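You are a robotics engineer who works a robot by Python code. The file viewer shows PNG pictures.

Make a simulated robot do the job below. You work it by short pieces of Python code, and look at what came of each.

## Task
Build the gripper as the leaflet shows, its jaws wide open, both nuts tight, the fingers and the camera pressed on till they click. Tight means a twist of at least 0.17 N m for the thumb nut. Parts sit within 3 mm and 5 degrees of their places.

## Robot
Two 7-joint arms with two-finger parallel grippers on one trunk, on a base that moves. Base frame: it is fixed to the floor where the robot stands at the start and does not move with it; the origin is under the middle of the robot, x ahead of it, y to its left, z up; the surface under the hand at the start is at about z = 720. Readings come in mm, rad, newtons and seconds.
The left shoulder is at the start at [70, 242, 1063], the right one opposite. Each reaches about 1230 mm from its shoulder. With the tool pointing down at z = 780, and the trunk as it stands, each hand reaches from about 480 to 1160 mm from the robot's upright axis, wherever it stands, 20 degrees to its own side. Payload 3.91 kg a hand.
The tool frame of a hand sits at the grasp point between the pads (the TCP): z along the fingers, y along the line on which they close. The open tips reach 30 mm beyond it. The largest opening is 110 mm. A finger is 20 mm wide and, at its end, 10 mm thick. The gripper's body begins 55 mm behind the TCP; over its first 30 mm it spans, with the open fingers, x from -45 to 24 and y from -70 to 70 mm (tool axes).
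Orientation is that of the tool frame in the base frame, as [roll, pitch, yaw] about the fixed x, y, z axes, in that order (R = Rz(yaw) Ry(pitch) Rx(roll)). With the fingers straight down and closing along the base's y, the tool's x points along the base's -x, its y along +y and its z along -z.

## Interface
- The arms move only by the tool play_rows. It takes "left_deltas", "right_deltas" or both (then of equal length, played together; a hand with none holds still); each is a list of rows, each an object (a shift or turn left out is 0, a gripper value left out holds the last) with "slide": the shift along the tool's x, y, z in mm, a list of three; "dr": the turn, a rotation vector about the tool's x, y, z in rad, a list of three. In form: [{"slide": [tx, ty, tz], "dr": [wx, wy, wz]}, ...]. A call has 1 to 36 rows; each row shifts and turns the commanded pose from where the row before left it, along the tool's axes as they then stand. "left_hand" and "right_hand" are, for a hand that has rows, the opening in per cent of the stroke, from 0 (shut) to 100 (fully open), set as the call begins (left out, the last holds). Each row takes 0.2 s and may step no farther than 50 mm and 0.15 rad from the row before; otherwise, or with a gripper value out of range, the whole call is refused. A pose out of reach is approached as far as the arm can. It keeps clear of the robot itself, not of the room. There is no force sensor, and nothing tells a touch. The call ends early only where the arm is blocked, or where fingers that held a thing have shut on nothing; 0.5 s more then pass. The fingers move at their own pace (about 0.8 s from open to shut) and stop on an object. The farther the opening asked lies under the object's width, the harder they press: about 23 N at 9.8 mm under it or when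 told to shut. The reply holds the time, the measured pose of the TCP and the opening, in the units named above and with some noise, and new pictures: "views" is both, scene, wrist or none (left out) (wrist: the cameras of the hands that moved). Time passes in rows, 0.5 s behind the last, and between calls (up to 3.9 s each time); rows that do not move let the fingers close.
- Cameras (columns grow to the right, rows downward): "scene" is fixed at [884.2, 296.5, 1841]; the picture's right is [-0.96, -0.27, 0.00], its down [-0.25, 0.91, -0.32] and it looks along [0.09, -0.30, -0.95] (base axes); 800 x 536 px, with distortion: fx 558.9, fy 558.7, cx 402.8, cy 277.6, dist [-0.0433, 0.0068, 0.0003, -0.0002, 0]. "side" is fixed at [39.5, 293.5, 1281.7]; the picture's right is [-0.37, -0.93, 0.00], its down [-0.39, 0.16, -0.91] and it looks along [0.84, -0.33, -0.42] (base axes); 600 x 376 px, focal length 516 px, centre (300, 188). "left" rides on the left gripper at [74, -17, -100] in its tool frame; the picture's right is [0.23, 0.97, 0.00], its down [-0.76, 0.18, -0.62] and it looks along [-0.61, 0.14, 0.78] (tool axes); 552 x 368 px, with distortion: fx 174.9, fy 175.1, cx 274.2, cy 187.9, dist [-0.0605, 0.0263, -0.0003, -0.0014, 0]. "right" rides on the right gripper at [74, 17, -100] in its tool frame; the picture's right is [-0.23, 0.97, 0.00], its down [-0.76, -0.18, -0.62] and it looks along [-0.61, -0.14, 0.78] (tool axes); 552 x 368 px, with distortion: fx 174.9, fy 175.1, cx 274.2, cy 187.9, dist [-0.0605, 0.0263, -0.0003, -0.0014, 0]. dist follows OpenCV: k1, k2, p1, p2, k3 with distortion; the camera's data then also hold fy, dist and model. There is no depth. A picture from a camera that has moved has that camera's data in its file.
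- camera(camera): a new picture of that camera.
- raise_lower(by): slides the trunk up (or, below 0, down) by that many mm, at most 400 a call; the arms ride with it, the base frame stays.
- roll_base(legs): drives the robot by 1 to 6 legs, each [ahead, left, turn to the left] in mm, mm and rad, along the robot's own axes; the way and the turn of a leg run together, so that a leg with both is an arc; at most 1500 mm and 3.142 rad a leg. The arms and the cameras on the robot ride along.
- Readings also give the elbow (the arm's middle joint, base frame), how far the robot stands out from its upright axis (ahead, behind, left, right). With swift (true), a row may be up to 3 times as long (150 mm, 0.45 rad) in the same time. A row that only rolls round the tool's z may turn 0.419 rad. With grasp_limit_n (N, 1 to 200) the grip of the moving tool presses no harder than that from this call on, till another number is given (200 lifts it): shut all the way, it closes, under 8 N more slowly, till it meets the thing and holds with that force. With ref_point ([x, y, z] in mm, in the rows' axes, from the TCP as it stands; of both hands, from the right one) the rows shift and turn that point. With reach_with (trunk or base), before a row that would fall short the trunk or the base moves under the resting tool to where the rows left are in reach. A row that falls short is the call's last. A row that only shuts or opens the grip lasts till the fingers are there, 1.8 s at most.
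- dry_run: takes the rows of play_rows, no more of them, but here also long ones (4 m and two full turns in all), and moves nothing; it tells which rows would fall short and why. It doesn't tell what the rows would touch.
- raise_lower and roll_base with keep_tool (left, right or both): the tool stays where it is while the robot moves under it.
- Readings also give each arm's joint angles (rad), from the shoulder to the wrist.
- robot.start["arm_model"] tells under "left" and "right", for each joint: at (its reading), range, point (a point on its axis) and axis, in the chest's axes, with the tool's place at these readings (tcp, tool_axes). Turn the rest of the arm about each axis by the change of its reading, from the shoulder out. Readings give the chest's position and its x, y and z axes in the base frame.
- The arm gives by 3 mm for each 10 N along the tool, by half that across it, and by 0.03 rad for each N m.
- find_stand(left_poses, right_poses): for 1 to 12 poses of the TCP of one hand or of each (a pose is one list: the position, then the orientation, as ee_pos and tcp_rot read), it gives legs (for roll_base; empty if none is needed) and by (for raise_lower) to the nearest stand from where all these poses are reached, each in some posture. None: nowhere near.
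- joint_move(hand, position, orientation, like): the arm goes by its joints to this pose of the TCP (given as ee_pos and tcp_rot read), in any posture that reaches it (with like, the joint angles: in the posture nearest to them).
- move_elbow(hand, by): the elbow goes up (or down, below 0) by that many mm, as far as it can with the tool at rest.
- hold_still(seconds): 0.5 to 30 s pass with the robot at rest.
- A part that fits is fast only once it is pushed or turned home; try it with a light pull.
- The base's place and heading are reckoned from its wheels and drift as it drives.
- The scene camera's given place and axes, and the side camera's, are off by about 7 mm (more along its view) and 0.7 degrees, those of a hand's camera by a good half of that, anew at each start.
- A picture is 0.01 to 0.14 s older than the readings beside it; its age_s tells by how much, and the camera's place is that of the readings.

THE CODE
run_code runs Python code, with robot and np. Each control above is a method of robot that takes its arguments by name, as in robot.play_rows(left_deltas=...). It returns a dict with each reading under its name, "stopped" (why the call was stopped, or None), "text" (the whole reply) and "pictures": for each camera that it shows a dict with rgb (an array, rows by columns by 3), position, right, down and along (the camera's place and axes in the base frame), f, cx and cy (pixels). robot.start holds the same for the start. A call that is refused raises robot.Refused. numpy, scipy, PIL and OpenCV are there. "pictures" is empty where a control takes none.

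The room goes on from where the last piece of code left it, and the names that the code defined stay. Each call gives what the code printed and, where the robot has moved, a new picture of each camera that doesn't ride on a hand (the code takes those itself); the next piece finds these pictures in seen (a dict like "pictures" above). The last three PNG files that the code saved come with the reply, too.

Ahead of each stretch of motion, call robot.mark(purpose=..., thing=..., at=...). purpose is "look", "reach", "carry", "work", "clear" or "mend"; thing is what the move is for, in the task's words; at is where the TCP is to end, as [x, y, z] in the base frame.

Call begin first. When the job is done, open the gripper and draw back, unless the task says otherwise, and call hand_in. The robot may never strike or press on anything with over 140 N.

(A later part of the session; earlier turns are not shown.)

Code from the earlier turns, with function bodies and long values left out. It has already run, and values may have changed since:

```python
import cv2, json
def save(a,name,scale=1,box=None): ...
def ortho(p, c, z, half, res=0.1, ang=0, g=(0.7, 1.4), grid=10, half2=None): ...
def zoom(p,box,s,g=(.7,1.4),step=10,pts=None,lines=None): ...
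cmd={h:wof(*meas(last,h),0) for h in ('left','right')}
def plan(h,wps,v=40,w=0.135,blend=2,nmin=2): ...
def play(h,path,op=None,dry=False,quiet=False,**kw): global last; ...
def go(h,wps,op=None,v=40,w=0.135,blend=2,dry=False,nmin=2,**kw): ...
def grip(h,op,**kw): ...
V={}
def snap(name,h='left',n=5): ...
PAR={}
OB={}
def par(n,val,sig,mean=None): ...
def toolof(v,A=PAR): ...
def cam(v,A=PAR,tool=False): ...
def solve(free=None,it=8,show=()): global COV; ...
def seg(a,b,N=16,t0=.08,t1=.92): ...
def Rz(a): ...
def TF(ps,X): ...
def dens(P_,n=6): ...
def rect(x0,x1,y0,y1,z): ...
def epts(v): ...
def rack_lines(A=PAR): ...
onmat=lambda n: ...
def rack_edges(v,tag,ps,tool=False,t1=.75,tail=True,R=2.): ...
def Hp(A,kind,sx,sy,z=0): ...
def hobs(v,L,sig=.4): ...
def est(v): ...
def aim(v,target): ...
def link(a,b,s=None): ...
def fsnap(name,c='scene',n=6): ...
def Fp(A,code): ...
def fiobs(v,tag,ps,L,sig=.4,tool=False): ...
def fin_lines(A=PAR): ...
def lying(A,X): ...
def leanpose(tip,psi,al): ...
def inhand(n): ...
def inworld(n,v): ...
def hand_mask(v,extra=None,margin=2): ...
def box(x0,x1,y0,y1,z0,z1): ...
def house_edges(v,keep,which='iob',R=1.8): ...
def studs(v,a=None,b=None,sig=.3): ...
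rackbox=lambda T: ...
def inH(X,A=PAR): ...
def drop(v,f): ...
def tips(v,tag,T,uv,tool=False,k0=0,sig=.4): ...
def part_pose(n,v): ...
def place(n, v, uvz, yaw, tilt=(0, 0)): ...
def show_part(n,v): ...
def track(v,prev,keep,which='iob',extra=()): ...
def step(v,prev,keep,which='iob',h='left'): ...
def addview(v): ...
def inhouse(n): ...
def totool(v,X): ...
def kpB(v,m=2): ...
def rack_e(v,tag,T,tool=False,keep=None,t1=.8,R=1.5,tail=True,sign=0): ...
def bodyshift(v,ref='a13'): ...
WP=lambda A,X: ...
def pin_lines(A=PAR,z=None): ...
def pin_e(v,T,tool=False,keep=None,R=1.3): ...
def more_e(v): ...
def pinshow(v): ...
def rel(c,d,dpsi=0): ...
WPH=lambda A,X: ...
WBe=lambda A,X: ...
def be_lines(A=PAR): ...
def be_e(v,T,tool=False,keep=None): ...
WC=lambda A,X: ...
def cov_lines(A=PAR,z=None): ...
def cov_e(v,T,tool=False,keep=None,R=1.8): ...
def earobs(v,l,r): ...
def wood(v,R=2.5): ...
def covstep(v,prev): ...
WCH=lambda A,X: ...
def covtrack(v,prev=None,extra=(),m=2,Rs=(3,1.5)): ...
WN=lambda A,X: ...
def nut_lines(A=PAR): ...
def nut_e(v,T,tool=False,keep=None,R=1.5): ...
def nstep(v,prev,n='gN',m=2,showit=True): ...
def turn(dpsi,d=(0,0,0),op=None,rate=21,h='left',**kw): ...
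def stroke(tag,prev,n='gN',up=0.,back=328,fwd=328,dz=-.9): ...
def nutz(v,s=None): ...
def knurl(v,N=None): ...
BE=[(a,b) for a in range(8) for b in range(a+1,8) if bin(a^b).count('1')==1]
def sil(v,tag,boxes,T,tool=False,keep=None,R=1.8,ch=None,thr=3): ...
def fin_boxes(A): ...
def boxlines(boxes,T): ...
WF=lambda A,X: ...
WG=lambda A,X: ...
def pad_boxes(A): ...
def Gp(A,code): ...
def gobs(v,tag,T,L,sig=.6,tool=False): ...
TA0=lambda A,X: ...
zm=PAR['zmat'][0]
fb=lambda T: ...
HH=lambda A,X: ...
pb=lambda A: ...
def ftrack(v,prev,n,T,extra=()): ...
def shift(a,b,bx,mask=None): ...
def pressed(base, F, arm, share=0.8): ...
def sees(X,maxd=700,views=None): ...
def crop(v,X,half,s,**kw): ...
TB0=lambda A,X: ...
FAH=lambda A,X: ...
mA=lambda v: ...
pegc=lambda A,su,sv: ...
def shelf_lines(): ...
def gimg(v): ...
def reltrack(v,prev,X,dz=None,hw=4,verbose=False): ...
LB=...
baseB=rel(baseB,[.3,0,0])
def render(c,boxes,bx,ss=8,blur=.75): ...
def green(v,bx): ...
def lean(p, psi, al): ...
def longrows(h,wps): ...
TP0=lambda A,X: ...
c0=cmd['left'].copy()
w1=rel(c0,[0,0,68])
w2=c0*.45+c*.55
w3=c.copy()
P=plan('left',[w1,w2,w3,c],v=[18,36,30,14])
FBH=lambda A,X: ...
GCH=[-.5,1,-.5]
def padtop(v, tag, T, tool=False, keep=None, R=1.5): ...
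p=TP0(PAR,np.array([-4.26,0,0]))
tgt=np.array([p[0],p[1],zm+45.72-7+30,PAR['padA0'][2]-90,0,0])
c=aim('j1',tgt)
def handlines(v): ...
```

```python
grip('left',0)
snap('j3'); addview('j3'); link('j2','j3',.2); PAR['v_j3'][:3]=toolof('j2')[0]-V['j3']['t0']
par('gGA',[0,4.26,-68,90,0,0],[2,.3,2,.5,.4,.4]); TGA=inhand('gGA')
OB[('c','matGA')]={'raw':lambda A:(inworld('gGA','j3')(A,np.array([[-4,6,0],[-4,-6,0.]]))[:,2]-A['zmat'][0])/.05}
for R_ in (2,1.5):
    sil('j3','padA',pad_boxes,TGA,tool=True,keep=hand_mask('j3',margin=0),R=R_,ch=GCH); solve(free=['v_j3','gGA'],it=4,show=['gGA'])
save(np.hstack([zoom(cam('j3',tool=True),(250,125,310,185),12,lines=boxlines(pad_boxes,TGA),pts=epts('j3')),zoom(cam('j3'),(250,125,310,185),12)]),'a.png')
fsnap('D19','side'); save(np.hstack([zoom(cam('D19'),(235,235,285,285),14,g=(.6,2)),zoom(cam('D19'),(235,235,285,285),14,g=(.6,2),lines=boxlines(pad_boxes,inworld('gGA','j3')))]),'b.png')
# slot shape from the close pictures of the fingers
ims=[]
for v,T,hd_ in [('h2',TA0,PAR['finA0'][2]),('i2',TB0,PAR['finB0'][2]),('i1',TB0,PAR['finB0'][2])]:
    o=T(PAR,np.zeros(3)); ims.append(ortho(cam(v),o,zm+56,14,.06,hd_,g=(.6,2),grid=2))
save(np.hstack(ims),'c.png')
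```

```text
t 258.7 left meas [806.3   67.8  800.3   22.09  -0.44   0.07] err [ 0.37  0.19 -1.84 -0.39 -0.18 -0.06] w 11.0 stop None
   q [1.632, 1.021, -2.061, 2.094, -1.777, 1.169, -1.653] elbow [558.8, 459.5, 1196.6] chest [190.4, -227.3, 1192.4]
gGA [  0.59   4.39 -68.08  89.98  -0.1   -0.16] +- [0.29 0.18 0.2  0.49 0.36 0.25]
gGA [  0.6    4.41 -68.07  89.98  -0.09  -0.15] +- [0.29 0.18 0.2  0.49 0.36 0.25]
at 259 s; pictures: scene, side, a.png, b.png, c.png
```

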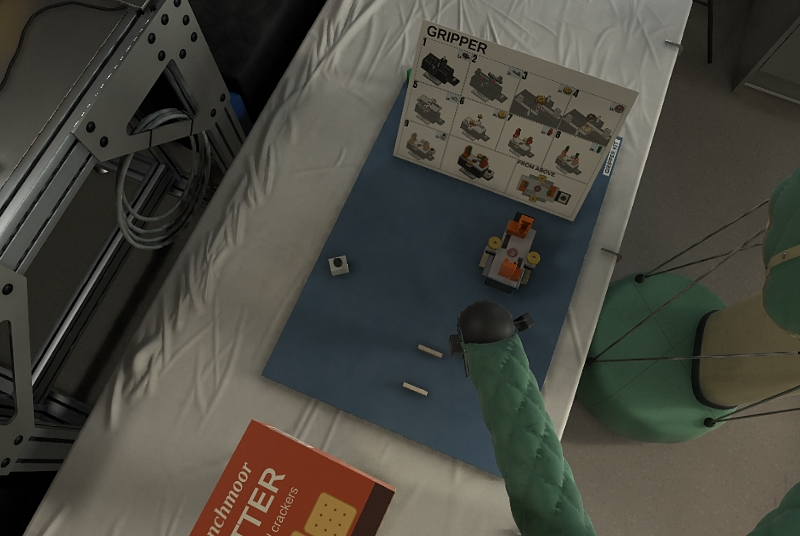

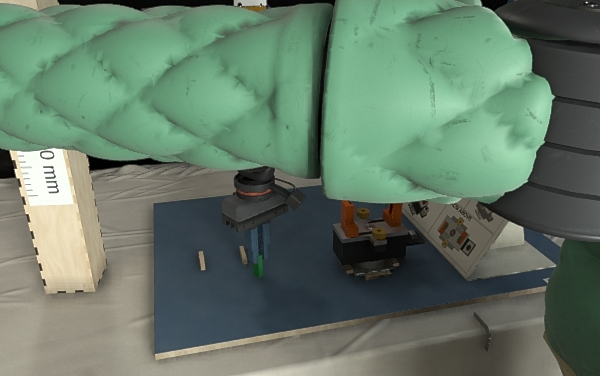

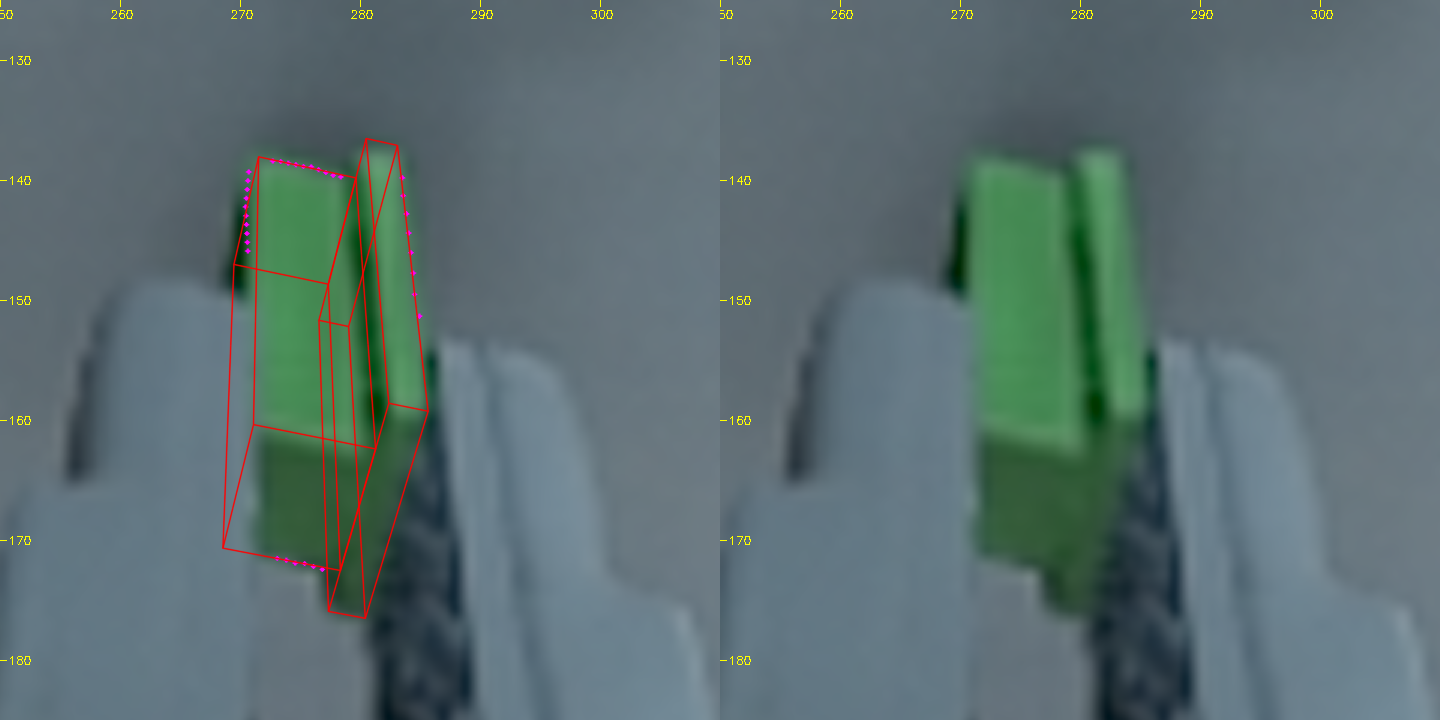

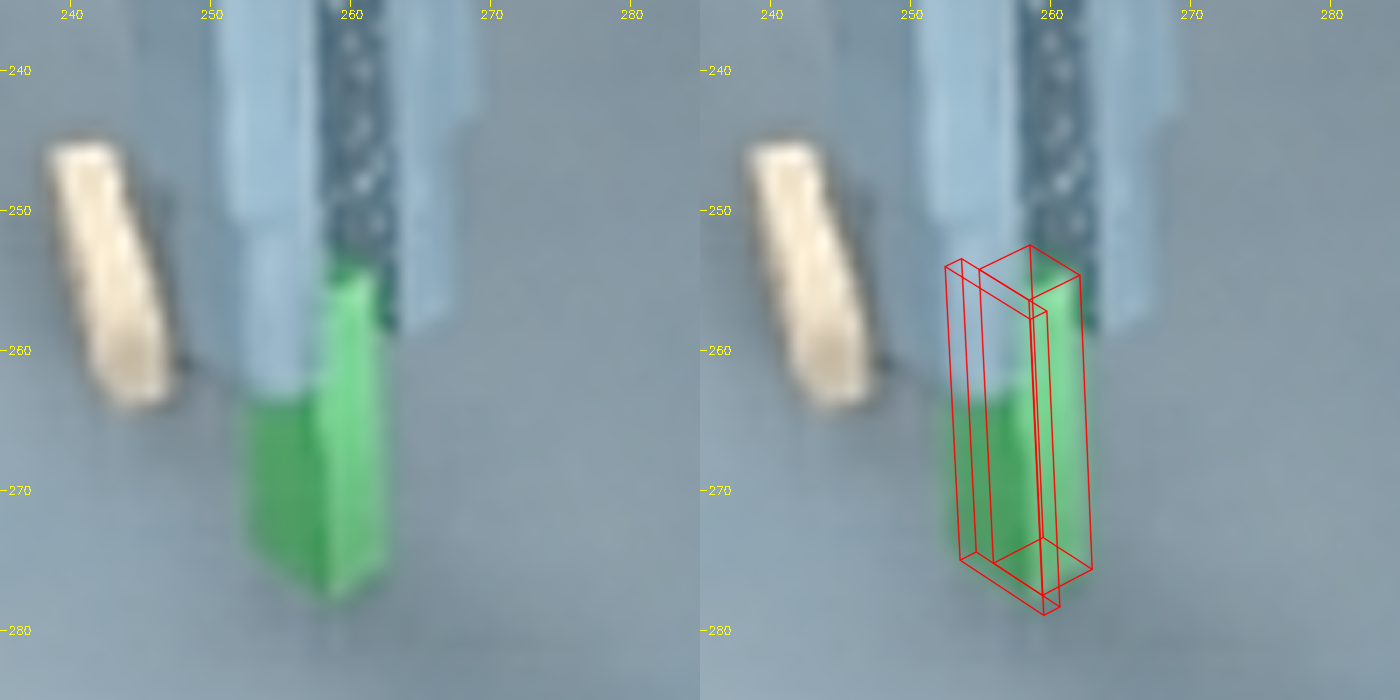

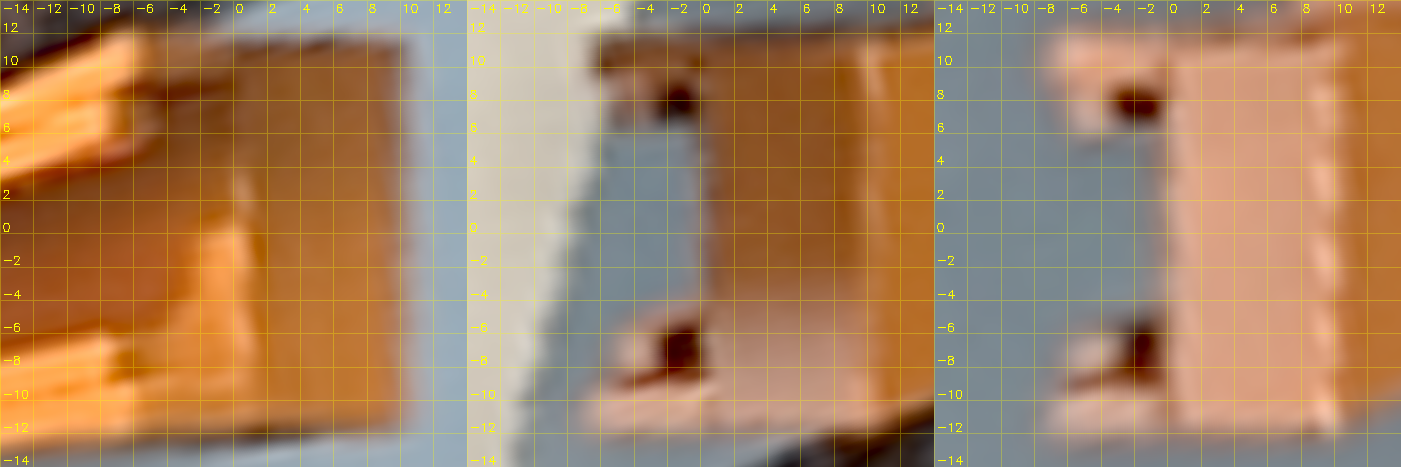

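```python
c=place('gGA','j3',[-44.4+1.7,0,70],180); c[:3]+= ((est('j3')-V['j3']['cmd'])-np.array([.3,-.1,-1.6,0,0,0]))[:3]; c[4:6]=[-.1,-.05]; print(c)
robot.mark(purpose='carry',thing='first pad',at=[float(c[0]),float(c[1]),float(c[2]-43)])
c0=cmd['left'].copy(); w1=c0.copy(); w1[2]+=30; w2=(c0*.45+c*.55); w2[2]=c[2]+12; w3=c.copy(); w3[2]+=12
P=plan('left',[w1,w2,w3,c],v=[20,32,28,10]); print(np.c_[inH(P[:,:3])-[0,0,70],P[:,3]].round())
play('left',P)
snap('j4'); addview('j4')
gb=lambda T:[T(PAR,b) for b in pad_boxes(PAR)]
mB=lambda v:[totool(v,FBH(PAR,b)) for b in fin_boxes(PAR)]
covtrack('j4','h4',gb(TGA)+mA('j4')+mB('j4'),Rs=(3,2,1.5)); print(est('j4'),est('j4')-cmd['left'],COV); show_part('gGA','j4')
OCH=[1,0,-1]
for R_ in (2.5,1.5):
    sil('j4','finA',fin_boxes,FAH,keep=hand_mask('j4',gb(TGA),1),R=R_,ch=OCH); sil('j4','finB',fin_boxes,FBH,keep=hand_mask('j4',gb(TGA),1),R=R_,ch=OCH); solve(free=['finAH','finBH'],it=4)
print(PAR['finAH'],PAR['finBH'],COV)
save(zoom(cam('j4'),(150,60,350,200),7,lines=boxlines(fin_boxes,FAH)+boxlines(fin_boxes,FBH),pts=epts('j4')),'a.png')
save(np.hstack([zoom(cam('j4'),(250,105,310,180),12,lines=boxlines(pad_boxes,inworld('gGA','j4'))+[(l,(0,255,255)) for l in boxlines(fin_boxes,FAH)]),zoom(cam('j4'),(250,105,310,180),12)]),'b.png')
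fsnap('D20','side'); save(np.hstack([zoom(cam('D20'),(325,175,375,240),14,g=(.6,2)),zoom(cam('D20'),(325,175,375,240),14,g=(.6,2),lines=boxlines(pad_boxes,inworld('gGA','j4'))+[(l,(0,255,255)) for l in boxlines(fin_boxes,FAH)])]),'c.png')
```

```text
[ 775.75 -104.01  942.43   -6.53   -0.1    -0.05]
[[-212.    9.  -66.   22.]
 [-211.    9.  -52.   22.]
 [-203.    8.  -30.   21.]
 [-186.    7.   -7.   18.]
 [-168.    6.   16.   15.]
 [-149.    5.   40.   12.]
 [-130.    4.   63.    9.]
 [-109.    3.   78.    5.]
 [ -84.    2.   82.    1.]
 [ -58.    0.   81.   -3.]
 [ -42.   -1.   78.   -6.]
 [ -38.   -1.   72.   -7.]
 [ -38.   -1.   70.   -7.]]
t 262.3 left meas [ 775.9  -103.    939.2    -6.45    0.03   -0.06] err [ 0.15  1.01 -3.23  0.08  0.13 -0.01] w 11.0 stop None
   q [1.782, 0.766, -1.936, 2.218, -1.592, 1.304, -1.833] elbow [654.3, 369.5, 1266.5] chest [192.9, -227.8, 1191.6]
[ 775.16 -104.31  940.13   -6.5    -0.01   -0.06] [-0.59 -0.3  -2.29  0.03  0.09 -0.01] {'v_j4': array([0.22, 0.23, 0.41, 0.08, 0.08, 0.07])}
gGA j4 uvz [-42.29  -0.63  69.3 ] yaw -179.60 z axis (deg) [-0.09 -0.22]
[-44.48   0.1    8.92 181.2   -0.34   0.66] [45.64  0.29  8.9  -0.25 -0.2  -0.35] {'finAH': array([0.23, 0.29, 0.49, 0.6 , 0.8 , 0.35]), 'finBH': array([0.25, 0.26, 0.47, 0.68, 0.38, 0.34])}
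at 262 s; pictures: scene, side, a.png, b.png, c.png
```

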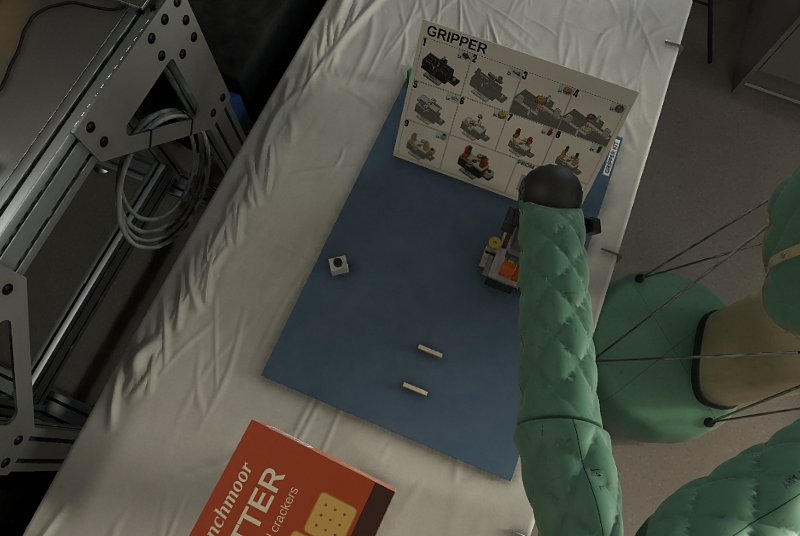

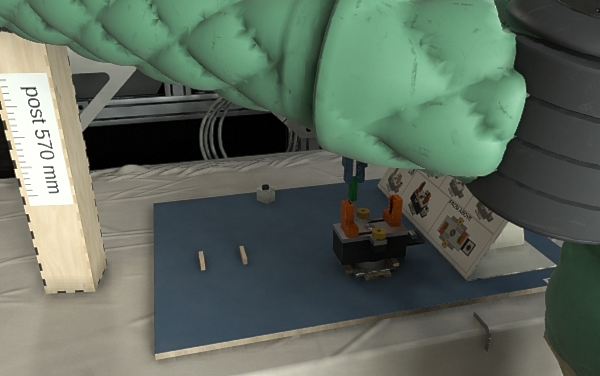

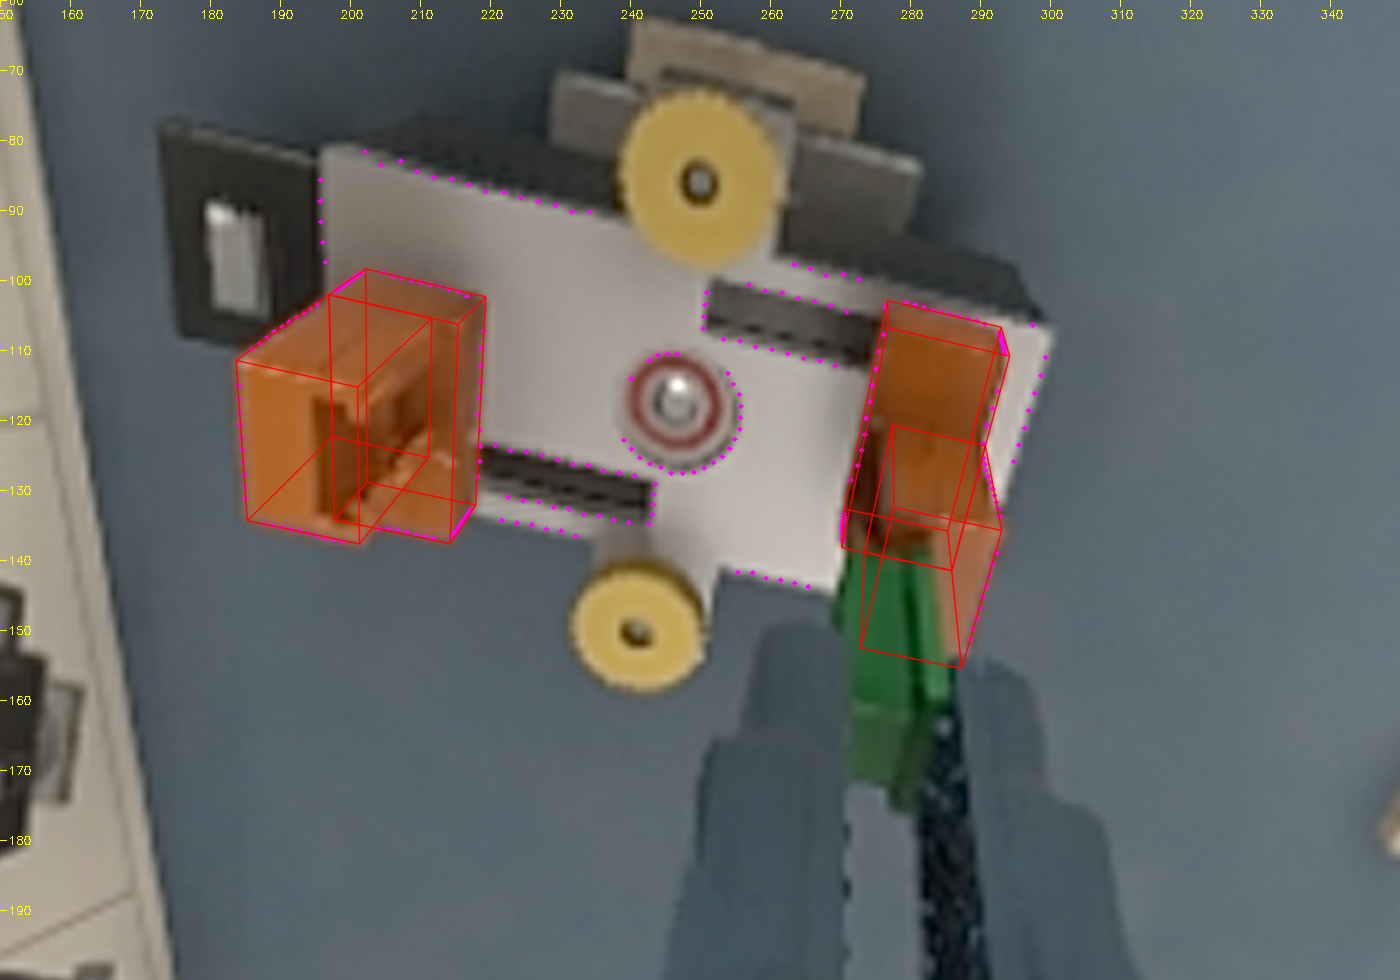

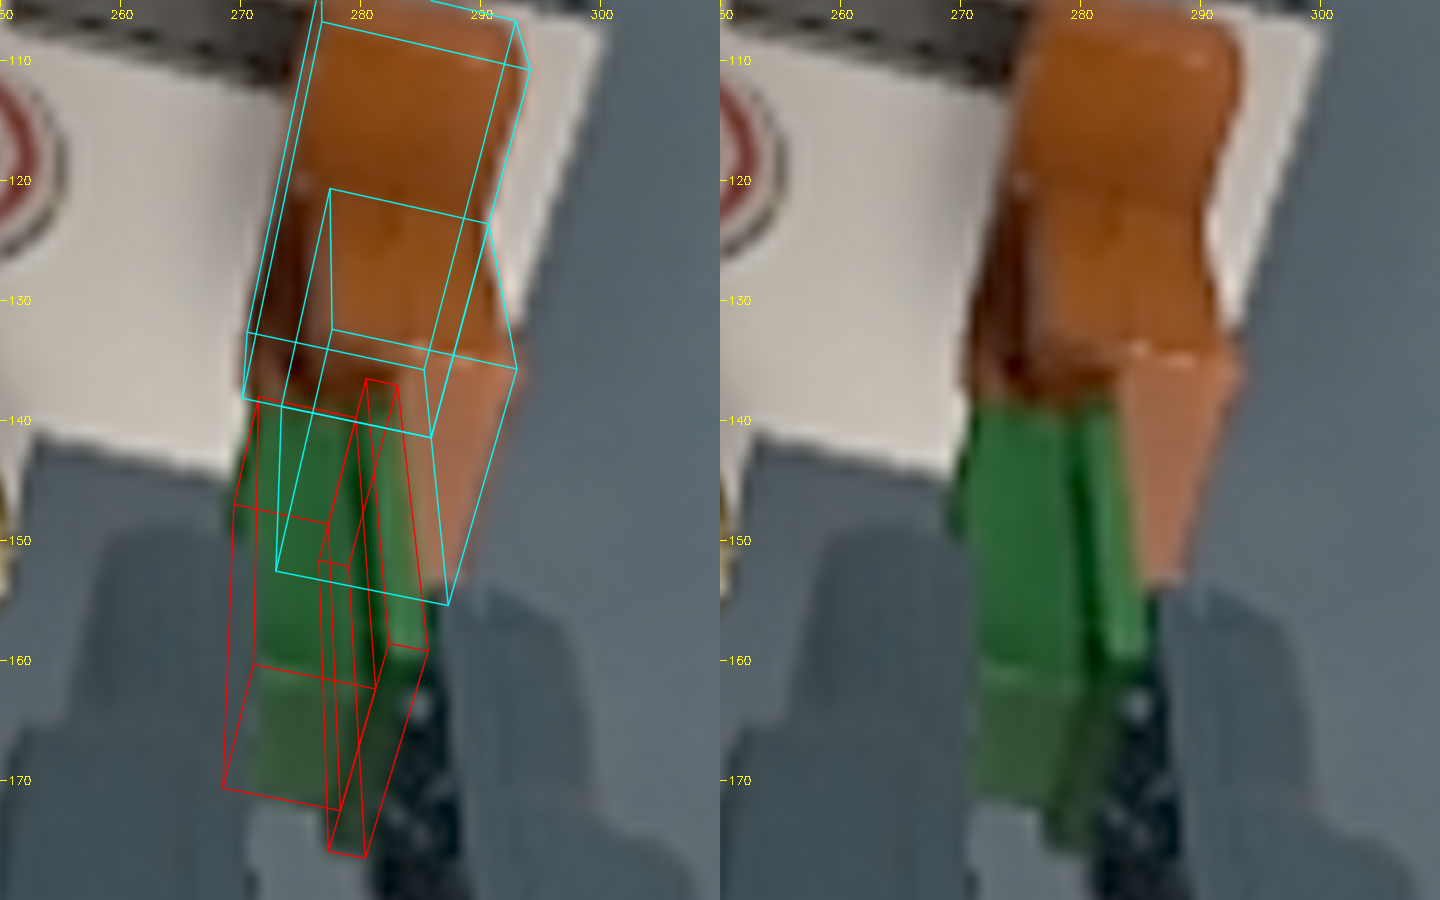

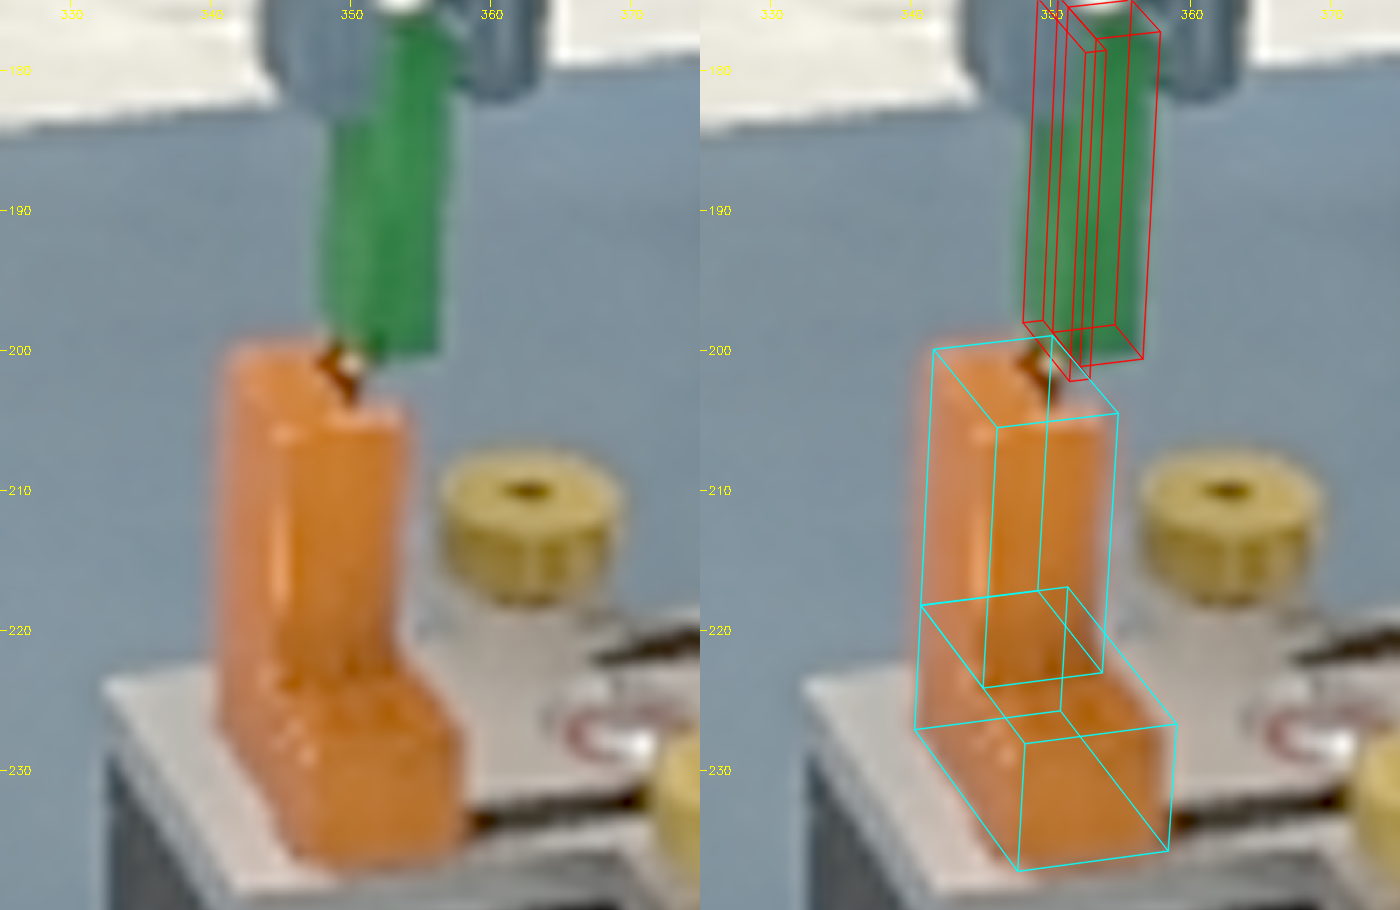

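```python
def topview(v,n,uc,zt=65,half=16,res=.045):
    o=HH(PAR,np.array([uc,0,zt])); im=ortho(cam(v),o,o[2],half,res,PAR['H'][3],g=(.6,2.),grid=2); im2=im.copy()
    f=lambda p:(int((p[0]-uc+half)/res),int((half-p[1])/res))
    for B in pad_boxes(PAR):
        Q=inH(inworld(n,v)(PAR,B[[0,2,6,4,0]]))
        for i in range(4): cv2.line(im2,f(Q[i]),f(Q[i+1]),(255,0,0),1)
    return np.hstack([im,im2])
save(topview('j4','gGA',-44),'a.png'); save(np.hstack([topview('j4','gGA',45)[:,:712],topview('S5','gGA',45)[:,:712]]) if False else topview('j4','gGA',45),'b.png')
```

```text
at 262 s; pictures: a.png, b.png
```

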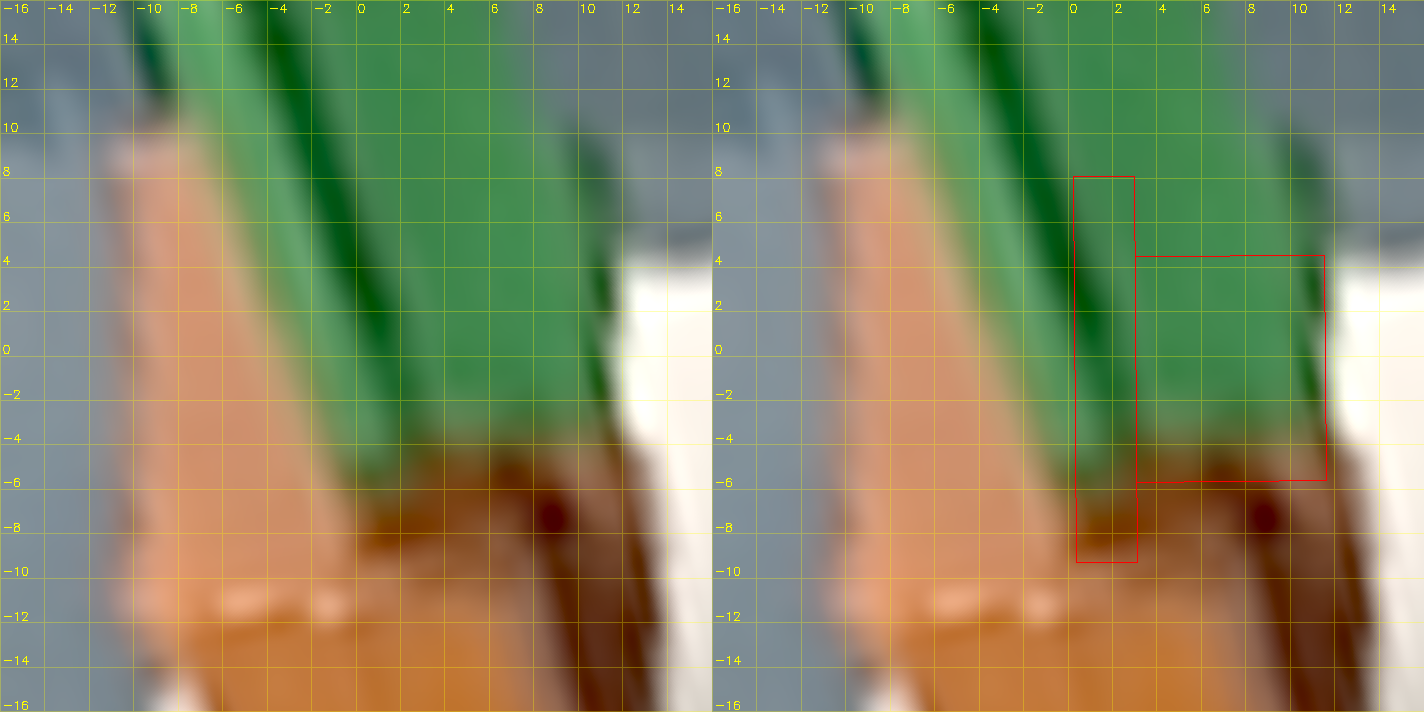

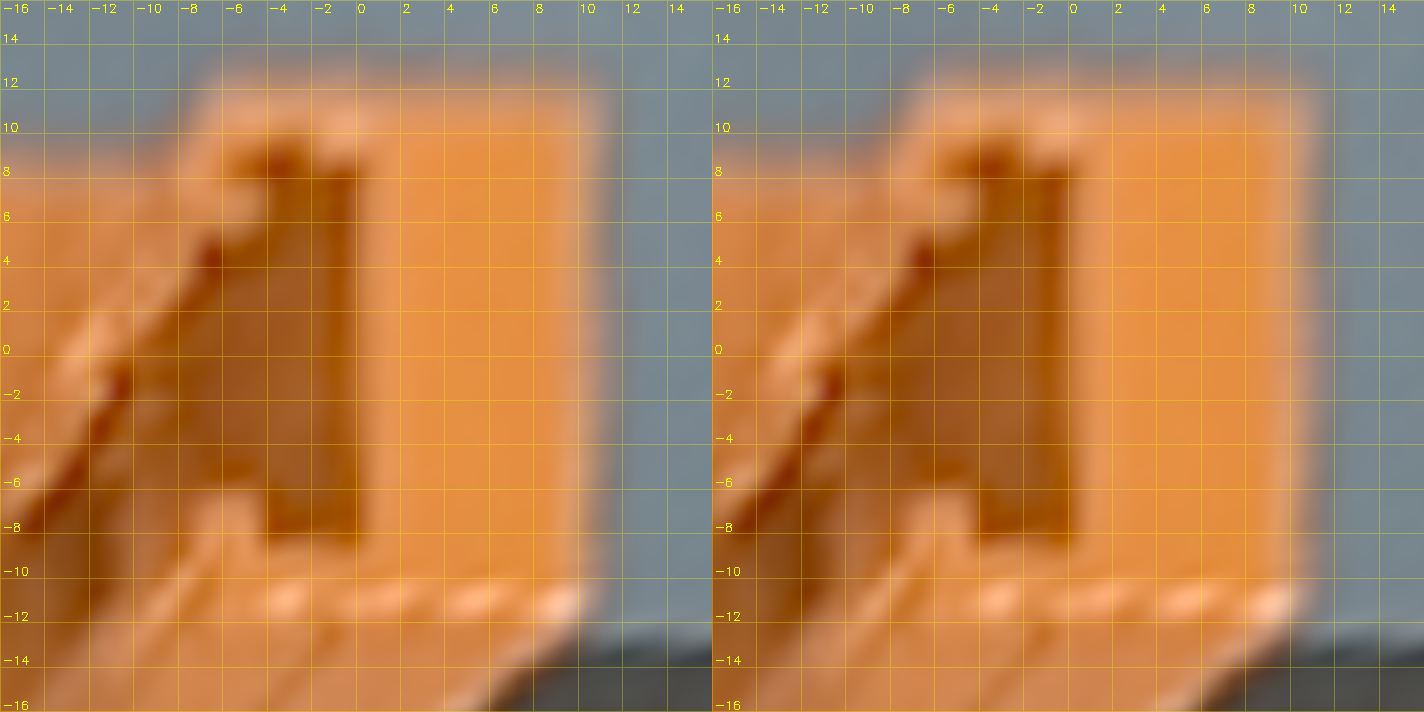

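```python
c1=place('gGA','j4',[-42.1,0,67],180.2); c2=place('gGA','j4',[-42.1,0,63.6],180.2); print(cmd['left'],c1,c2)
go('left',[c1,c2],v=[2,2])
def gtrack(v,prev,n,T,h='left'):
    snap(v,h); addview(v); covtrack(v,prev,gb(T)+mA(v)+mB(v),Rs=(3,1.5)); print(est(v),est(v)-cmd[h]); show_part(n,v)
gtrack('j5','j4','gGA',TGA)
save(topview('j5','gGA',-44),'a.png')
save(np.hstack([zoom(cam('j5'),(250,115,310,180),12,lines=boxlines(pad_boxes,inworld('gGA','j5'))),zoom(cam('j5'),(250,115,310,180),12)]),'b.png')
fsnap('D21','side'); save(np.hstack([zoom(cam('D21'),(325,175,375,225),14,g=(.6,2)),zoom(cam('D21'),(325,175,375,225),14,g=(.6,2),lines=boxlines(pad_boxes,inworld('gGA','j5')))]),'c.png')
```

```text
[ 775.75 -104.01  942.43   -6.53   -0.1    -0.05] [ 776.58 -104.41  940.12   -6.73    0.02    0.16] [ 776.58 -104.41  936.72   -6.73    0.02    0.16]
t 263.6 left meas [ 776.7  -103.6   933.1    -6.97    0.03   -0.  ] err [ 0.12  0.81 -3.62 -0.24  0.02 -0.16] w 11.0 stop None
   q [1.773, 0.764, -1.939, 2.213, -1.599, 1.302, -1.843] elbow [659.7, 369.6, 1262.3] chest [192.9, -227.7, 1191.6]
[ 776.43 -104.13  934.74   -6.95    0.04   -0.04] [-0.15  0.27 -1.98 -0.23  0.02 -0.2 ]
gGA j5 uvz [-42.67   0.61  63.91] yaw 179.94 z axis (deg) [-0.04 -0.19]
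at 264 s; pictures: scene, side, a.png, b.png, c.png
```

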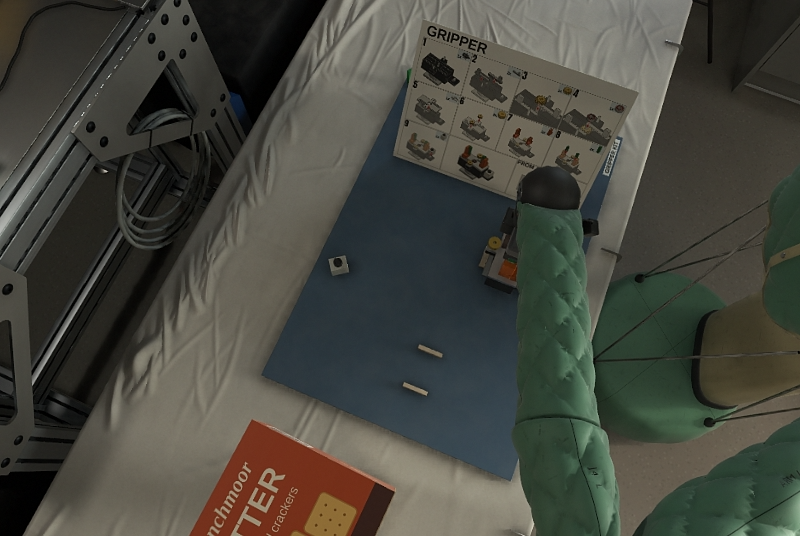

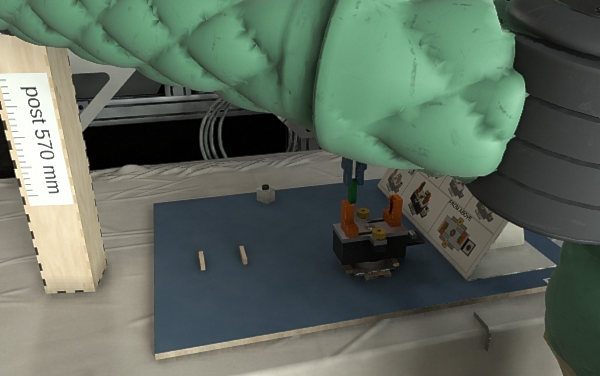

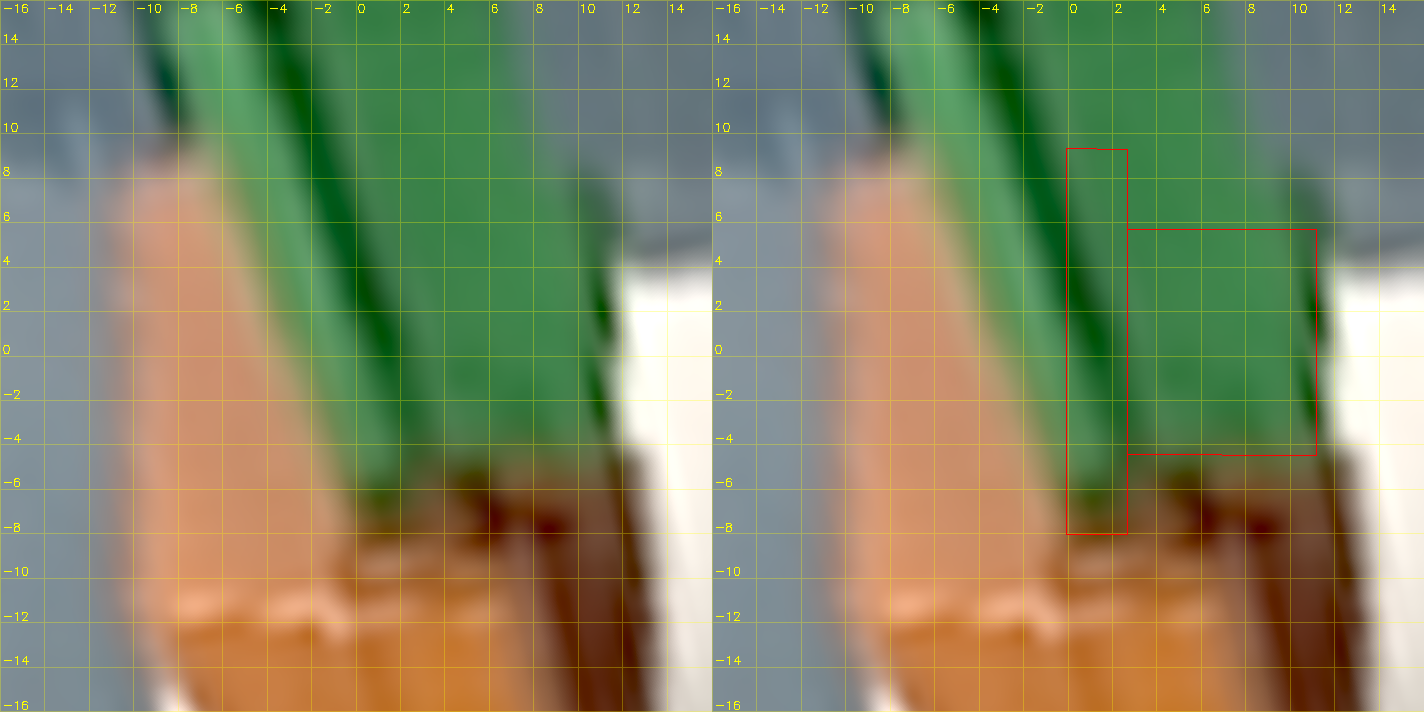

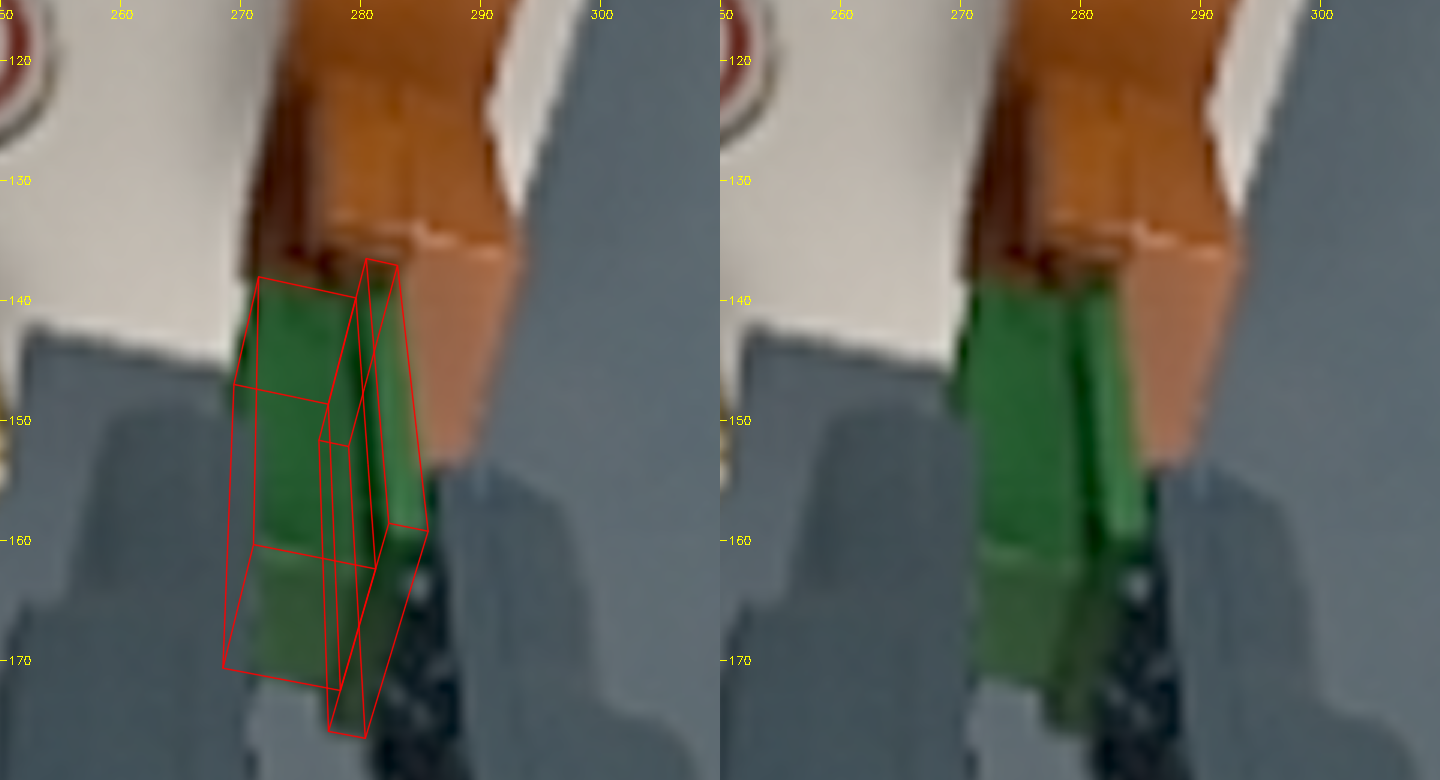

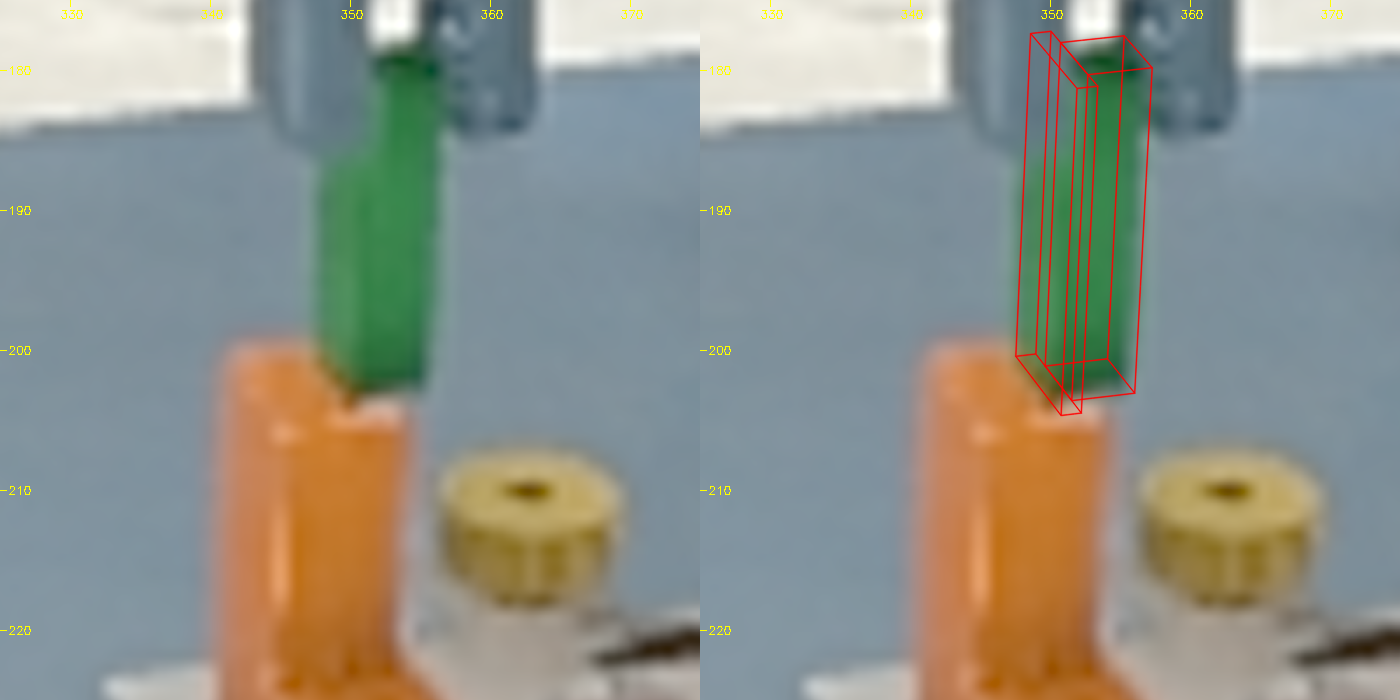

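```python
c1=rel(cmd['left'],[.25,-.5,-.3]); c2=rel(c1,[0,0,-3.7])
go('left',[c1,c2],v=[.7,1.5],blend=1)
gtrack('j6','j5','gGA',TGA); print('in hand',shift('j5','j6',(268,155,288,178)))
save(np.hstack([zoom(cam('j6'),(250,115,310,180),12,lines=boxlines(pad_boxes,inworld('gGA','j6'))),zoom(cam('j6'),(250,115,310,180),12)]),'b.png')
fsnap('D22','side'); save(np.hstack([zoom(cam('D22'),(325,175,375,225),14,g=(.6,2)),zoom(cam('D22'),(325,175,375,225),14,g=(.6,2),lines=boxlines(pad_boxes,inworld('gGA','j6')))]),'c.png')
```

```text
t 264.9 left meas [ 776.5  -102.7   929.9    -6.97    0.05    0.11] err [ 0.45  1.89 -2.82 -0.24  0.03 -0.05] w 11.0 stop None
   q [1.768, 0.763, -1.941, 2.211, -1.606, 1.299, -1.84] elbow [654.5, 366.0, 1264.7] chest [192.9, -227.8, 1191.6]
[ 776.63 -104.9   930.79   -6.95    0.02    0.07] [ 0.57 -0.31 -1.93 -0.22  0.01 -0.09]
gGA j6 uvz [-41.89   0.77  59.96] yaw 179.95 z axis (deg) [-0.07 -0.08]
in hand (array([0.01, 0.  , 0.99, 0.02]), np.float64(0.54))
at 265 s; pictures: scene, side, b.png, c.png
```

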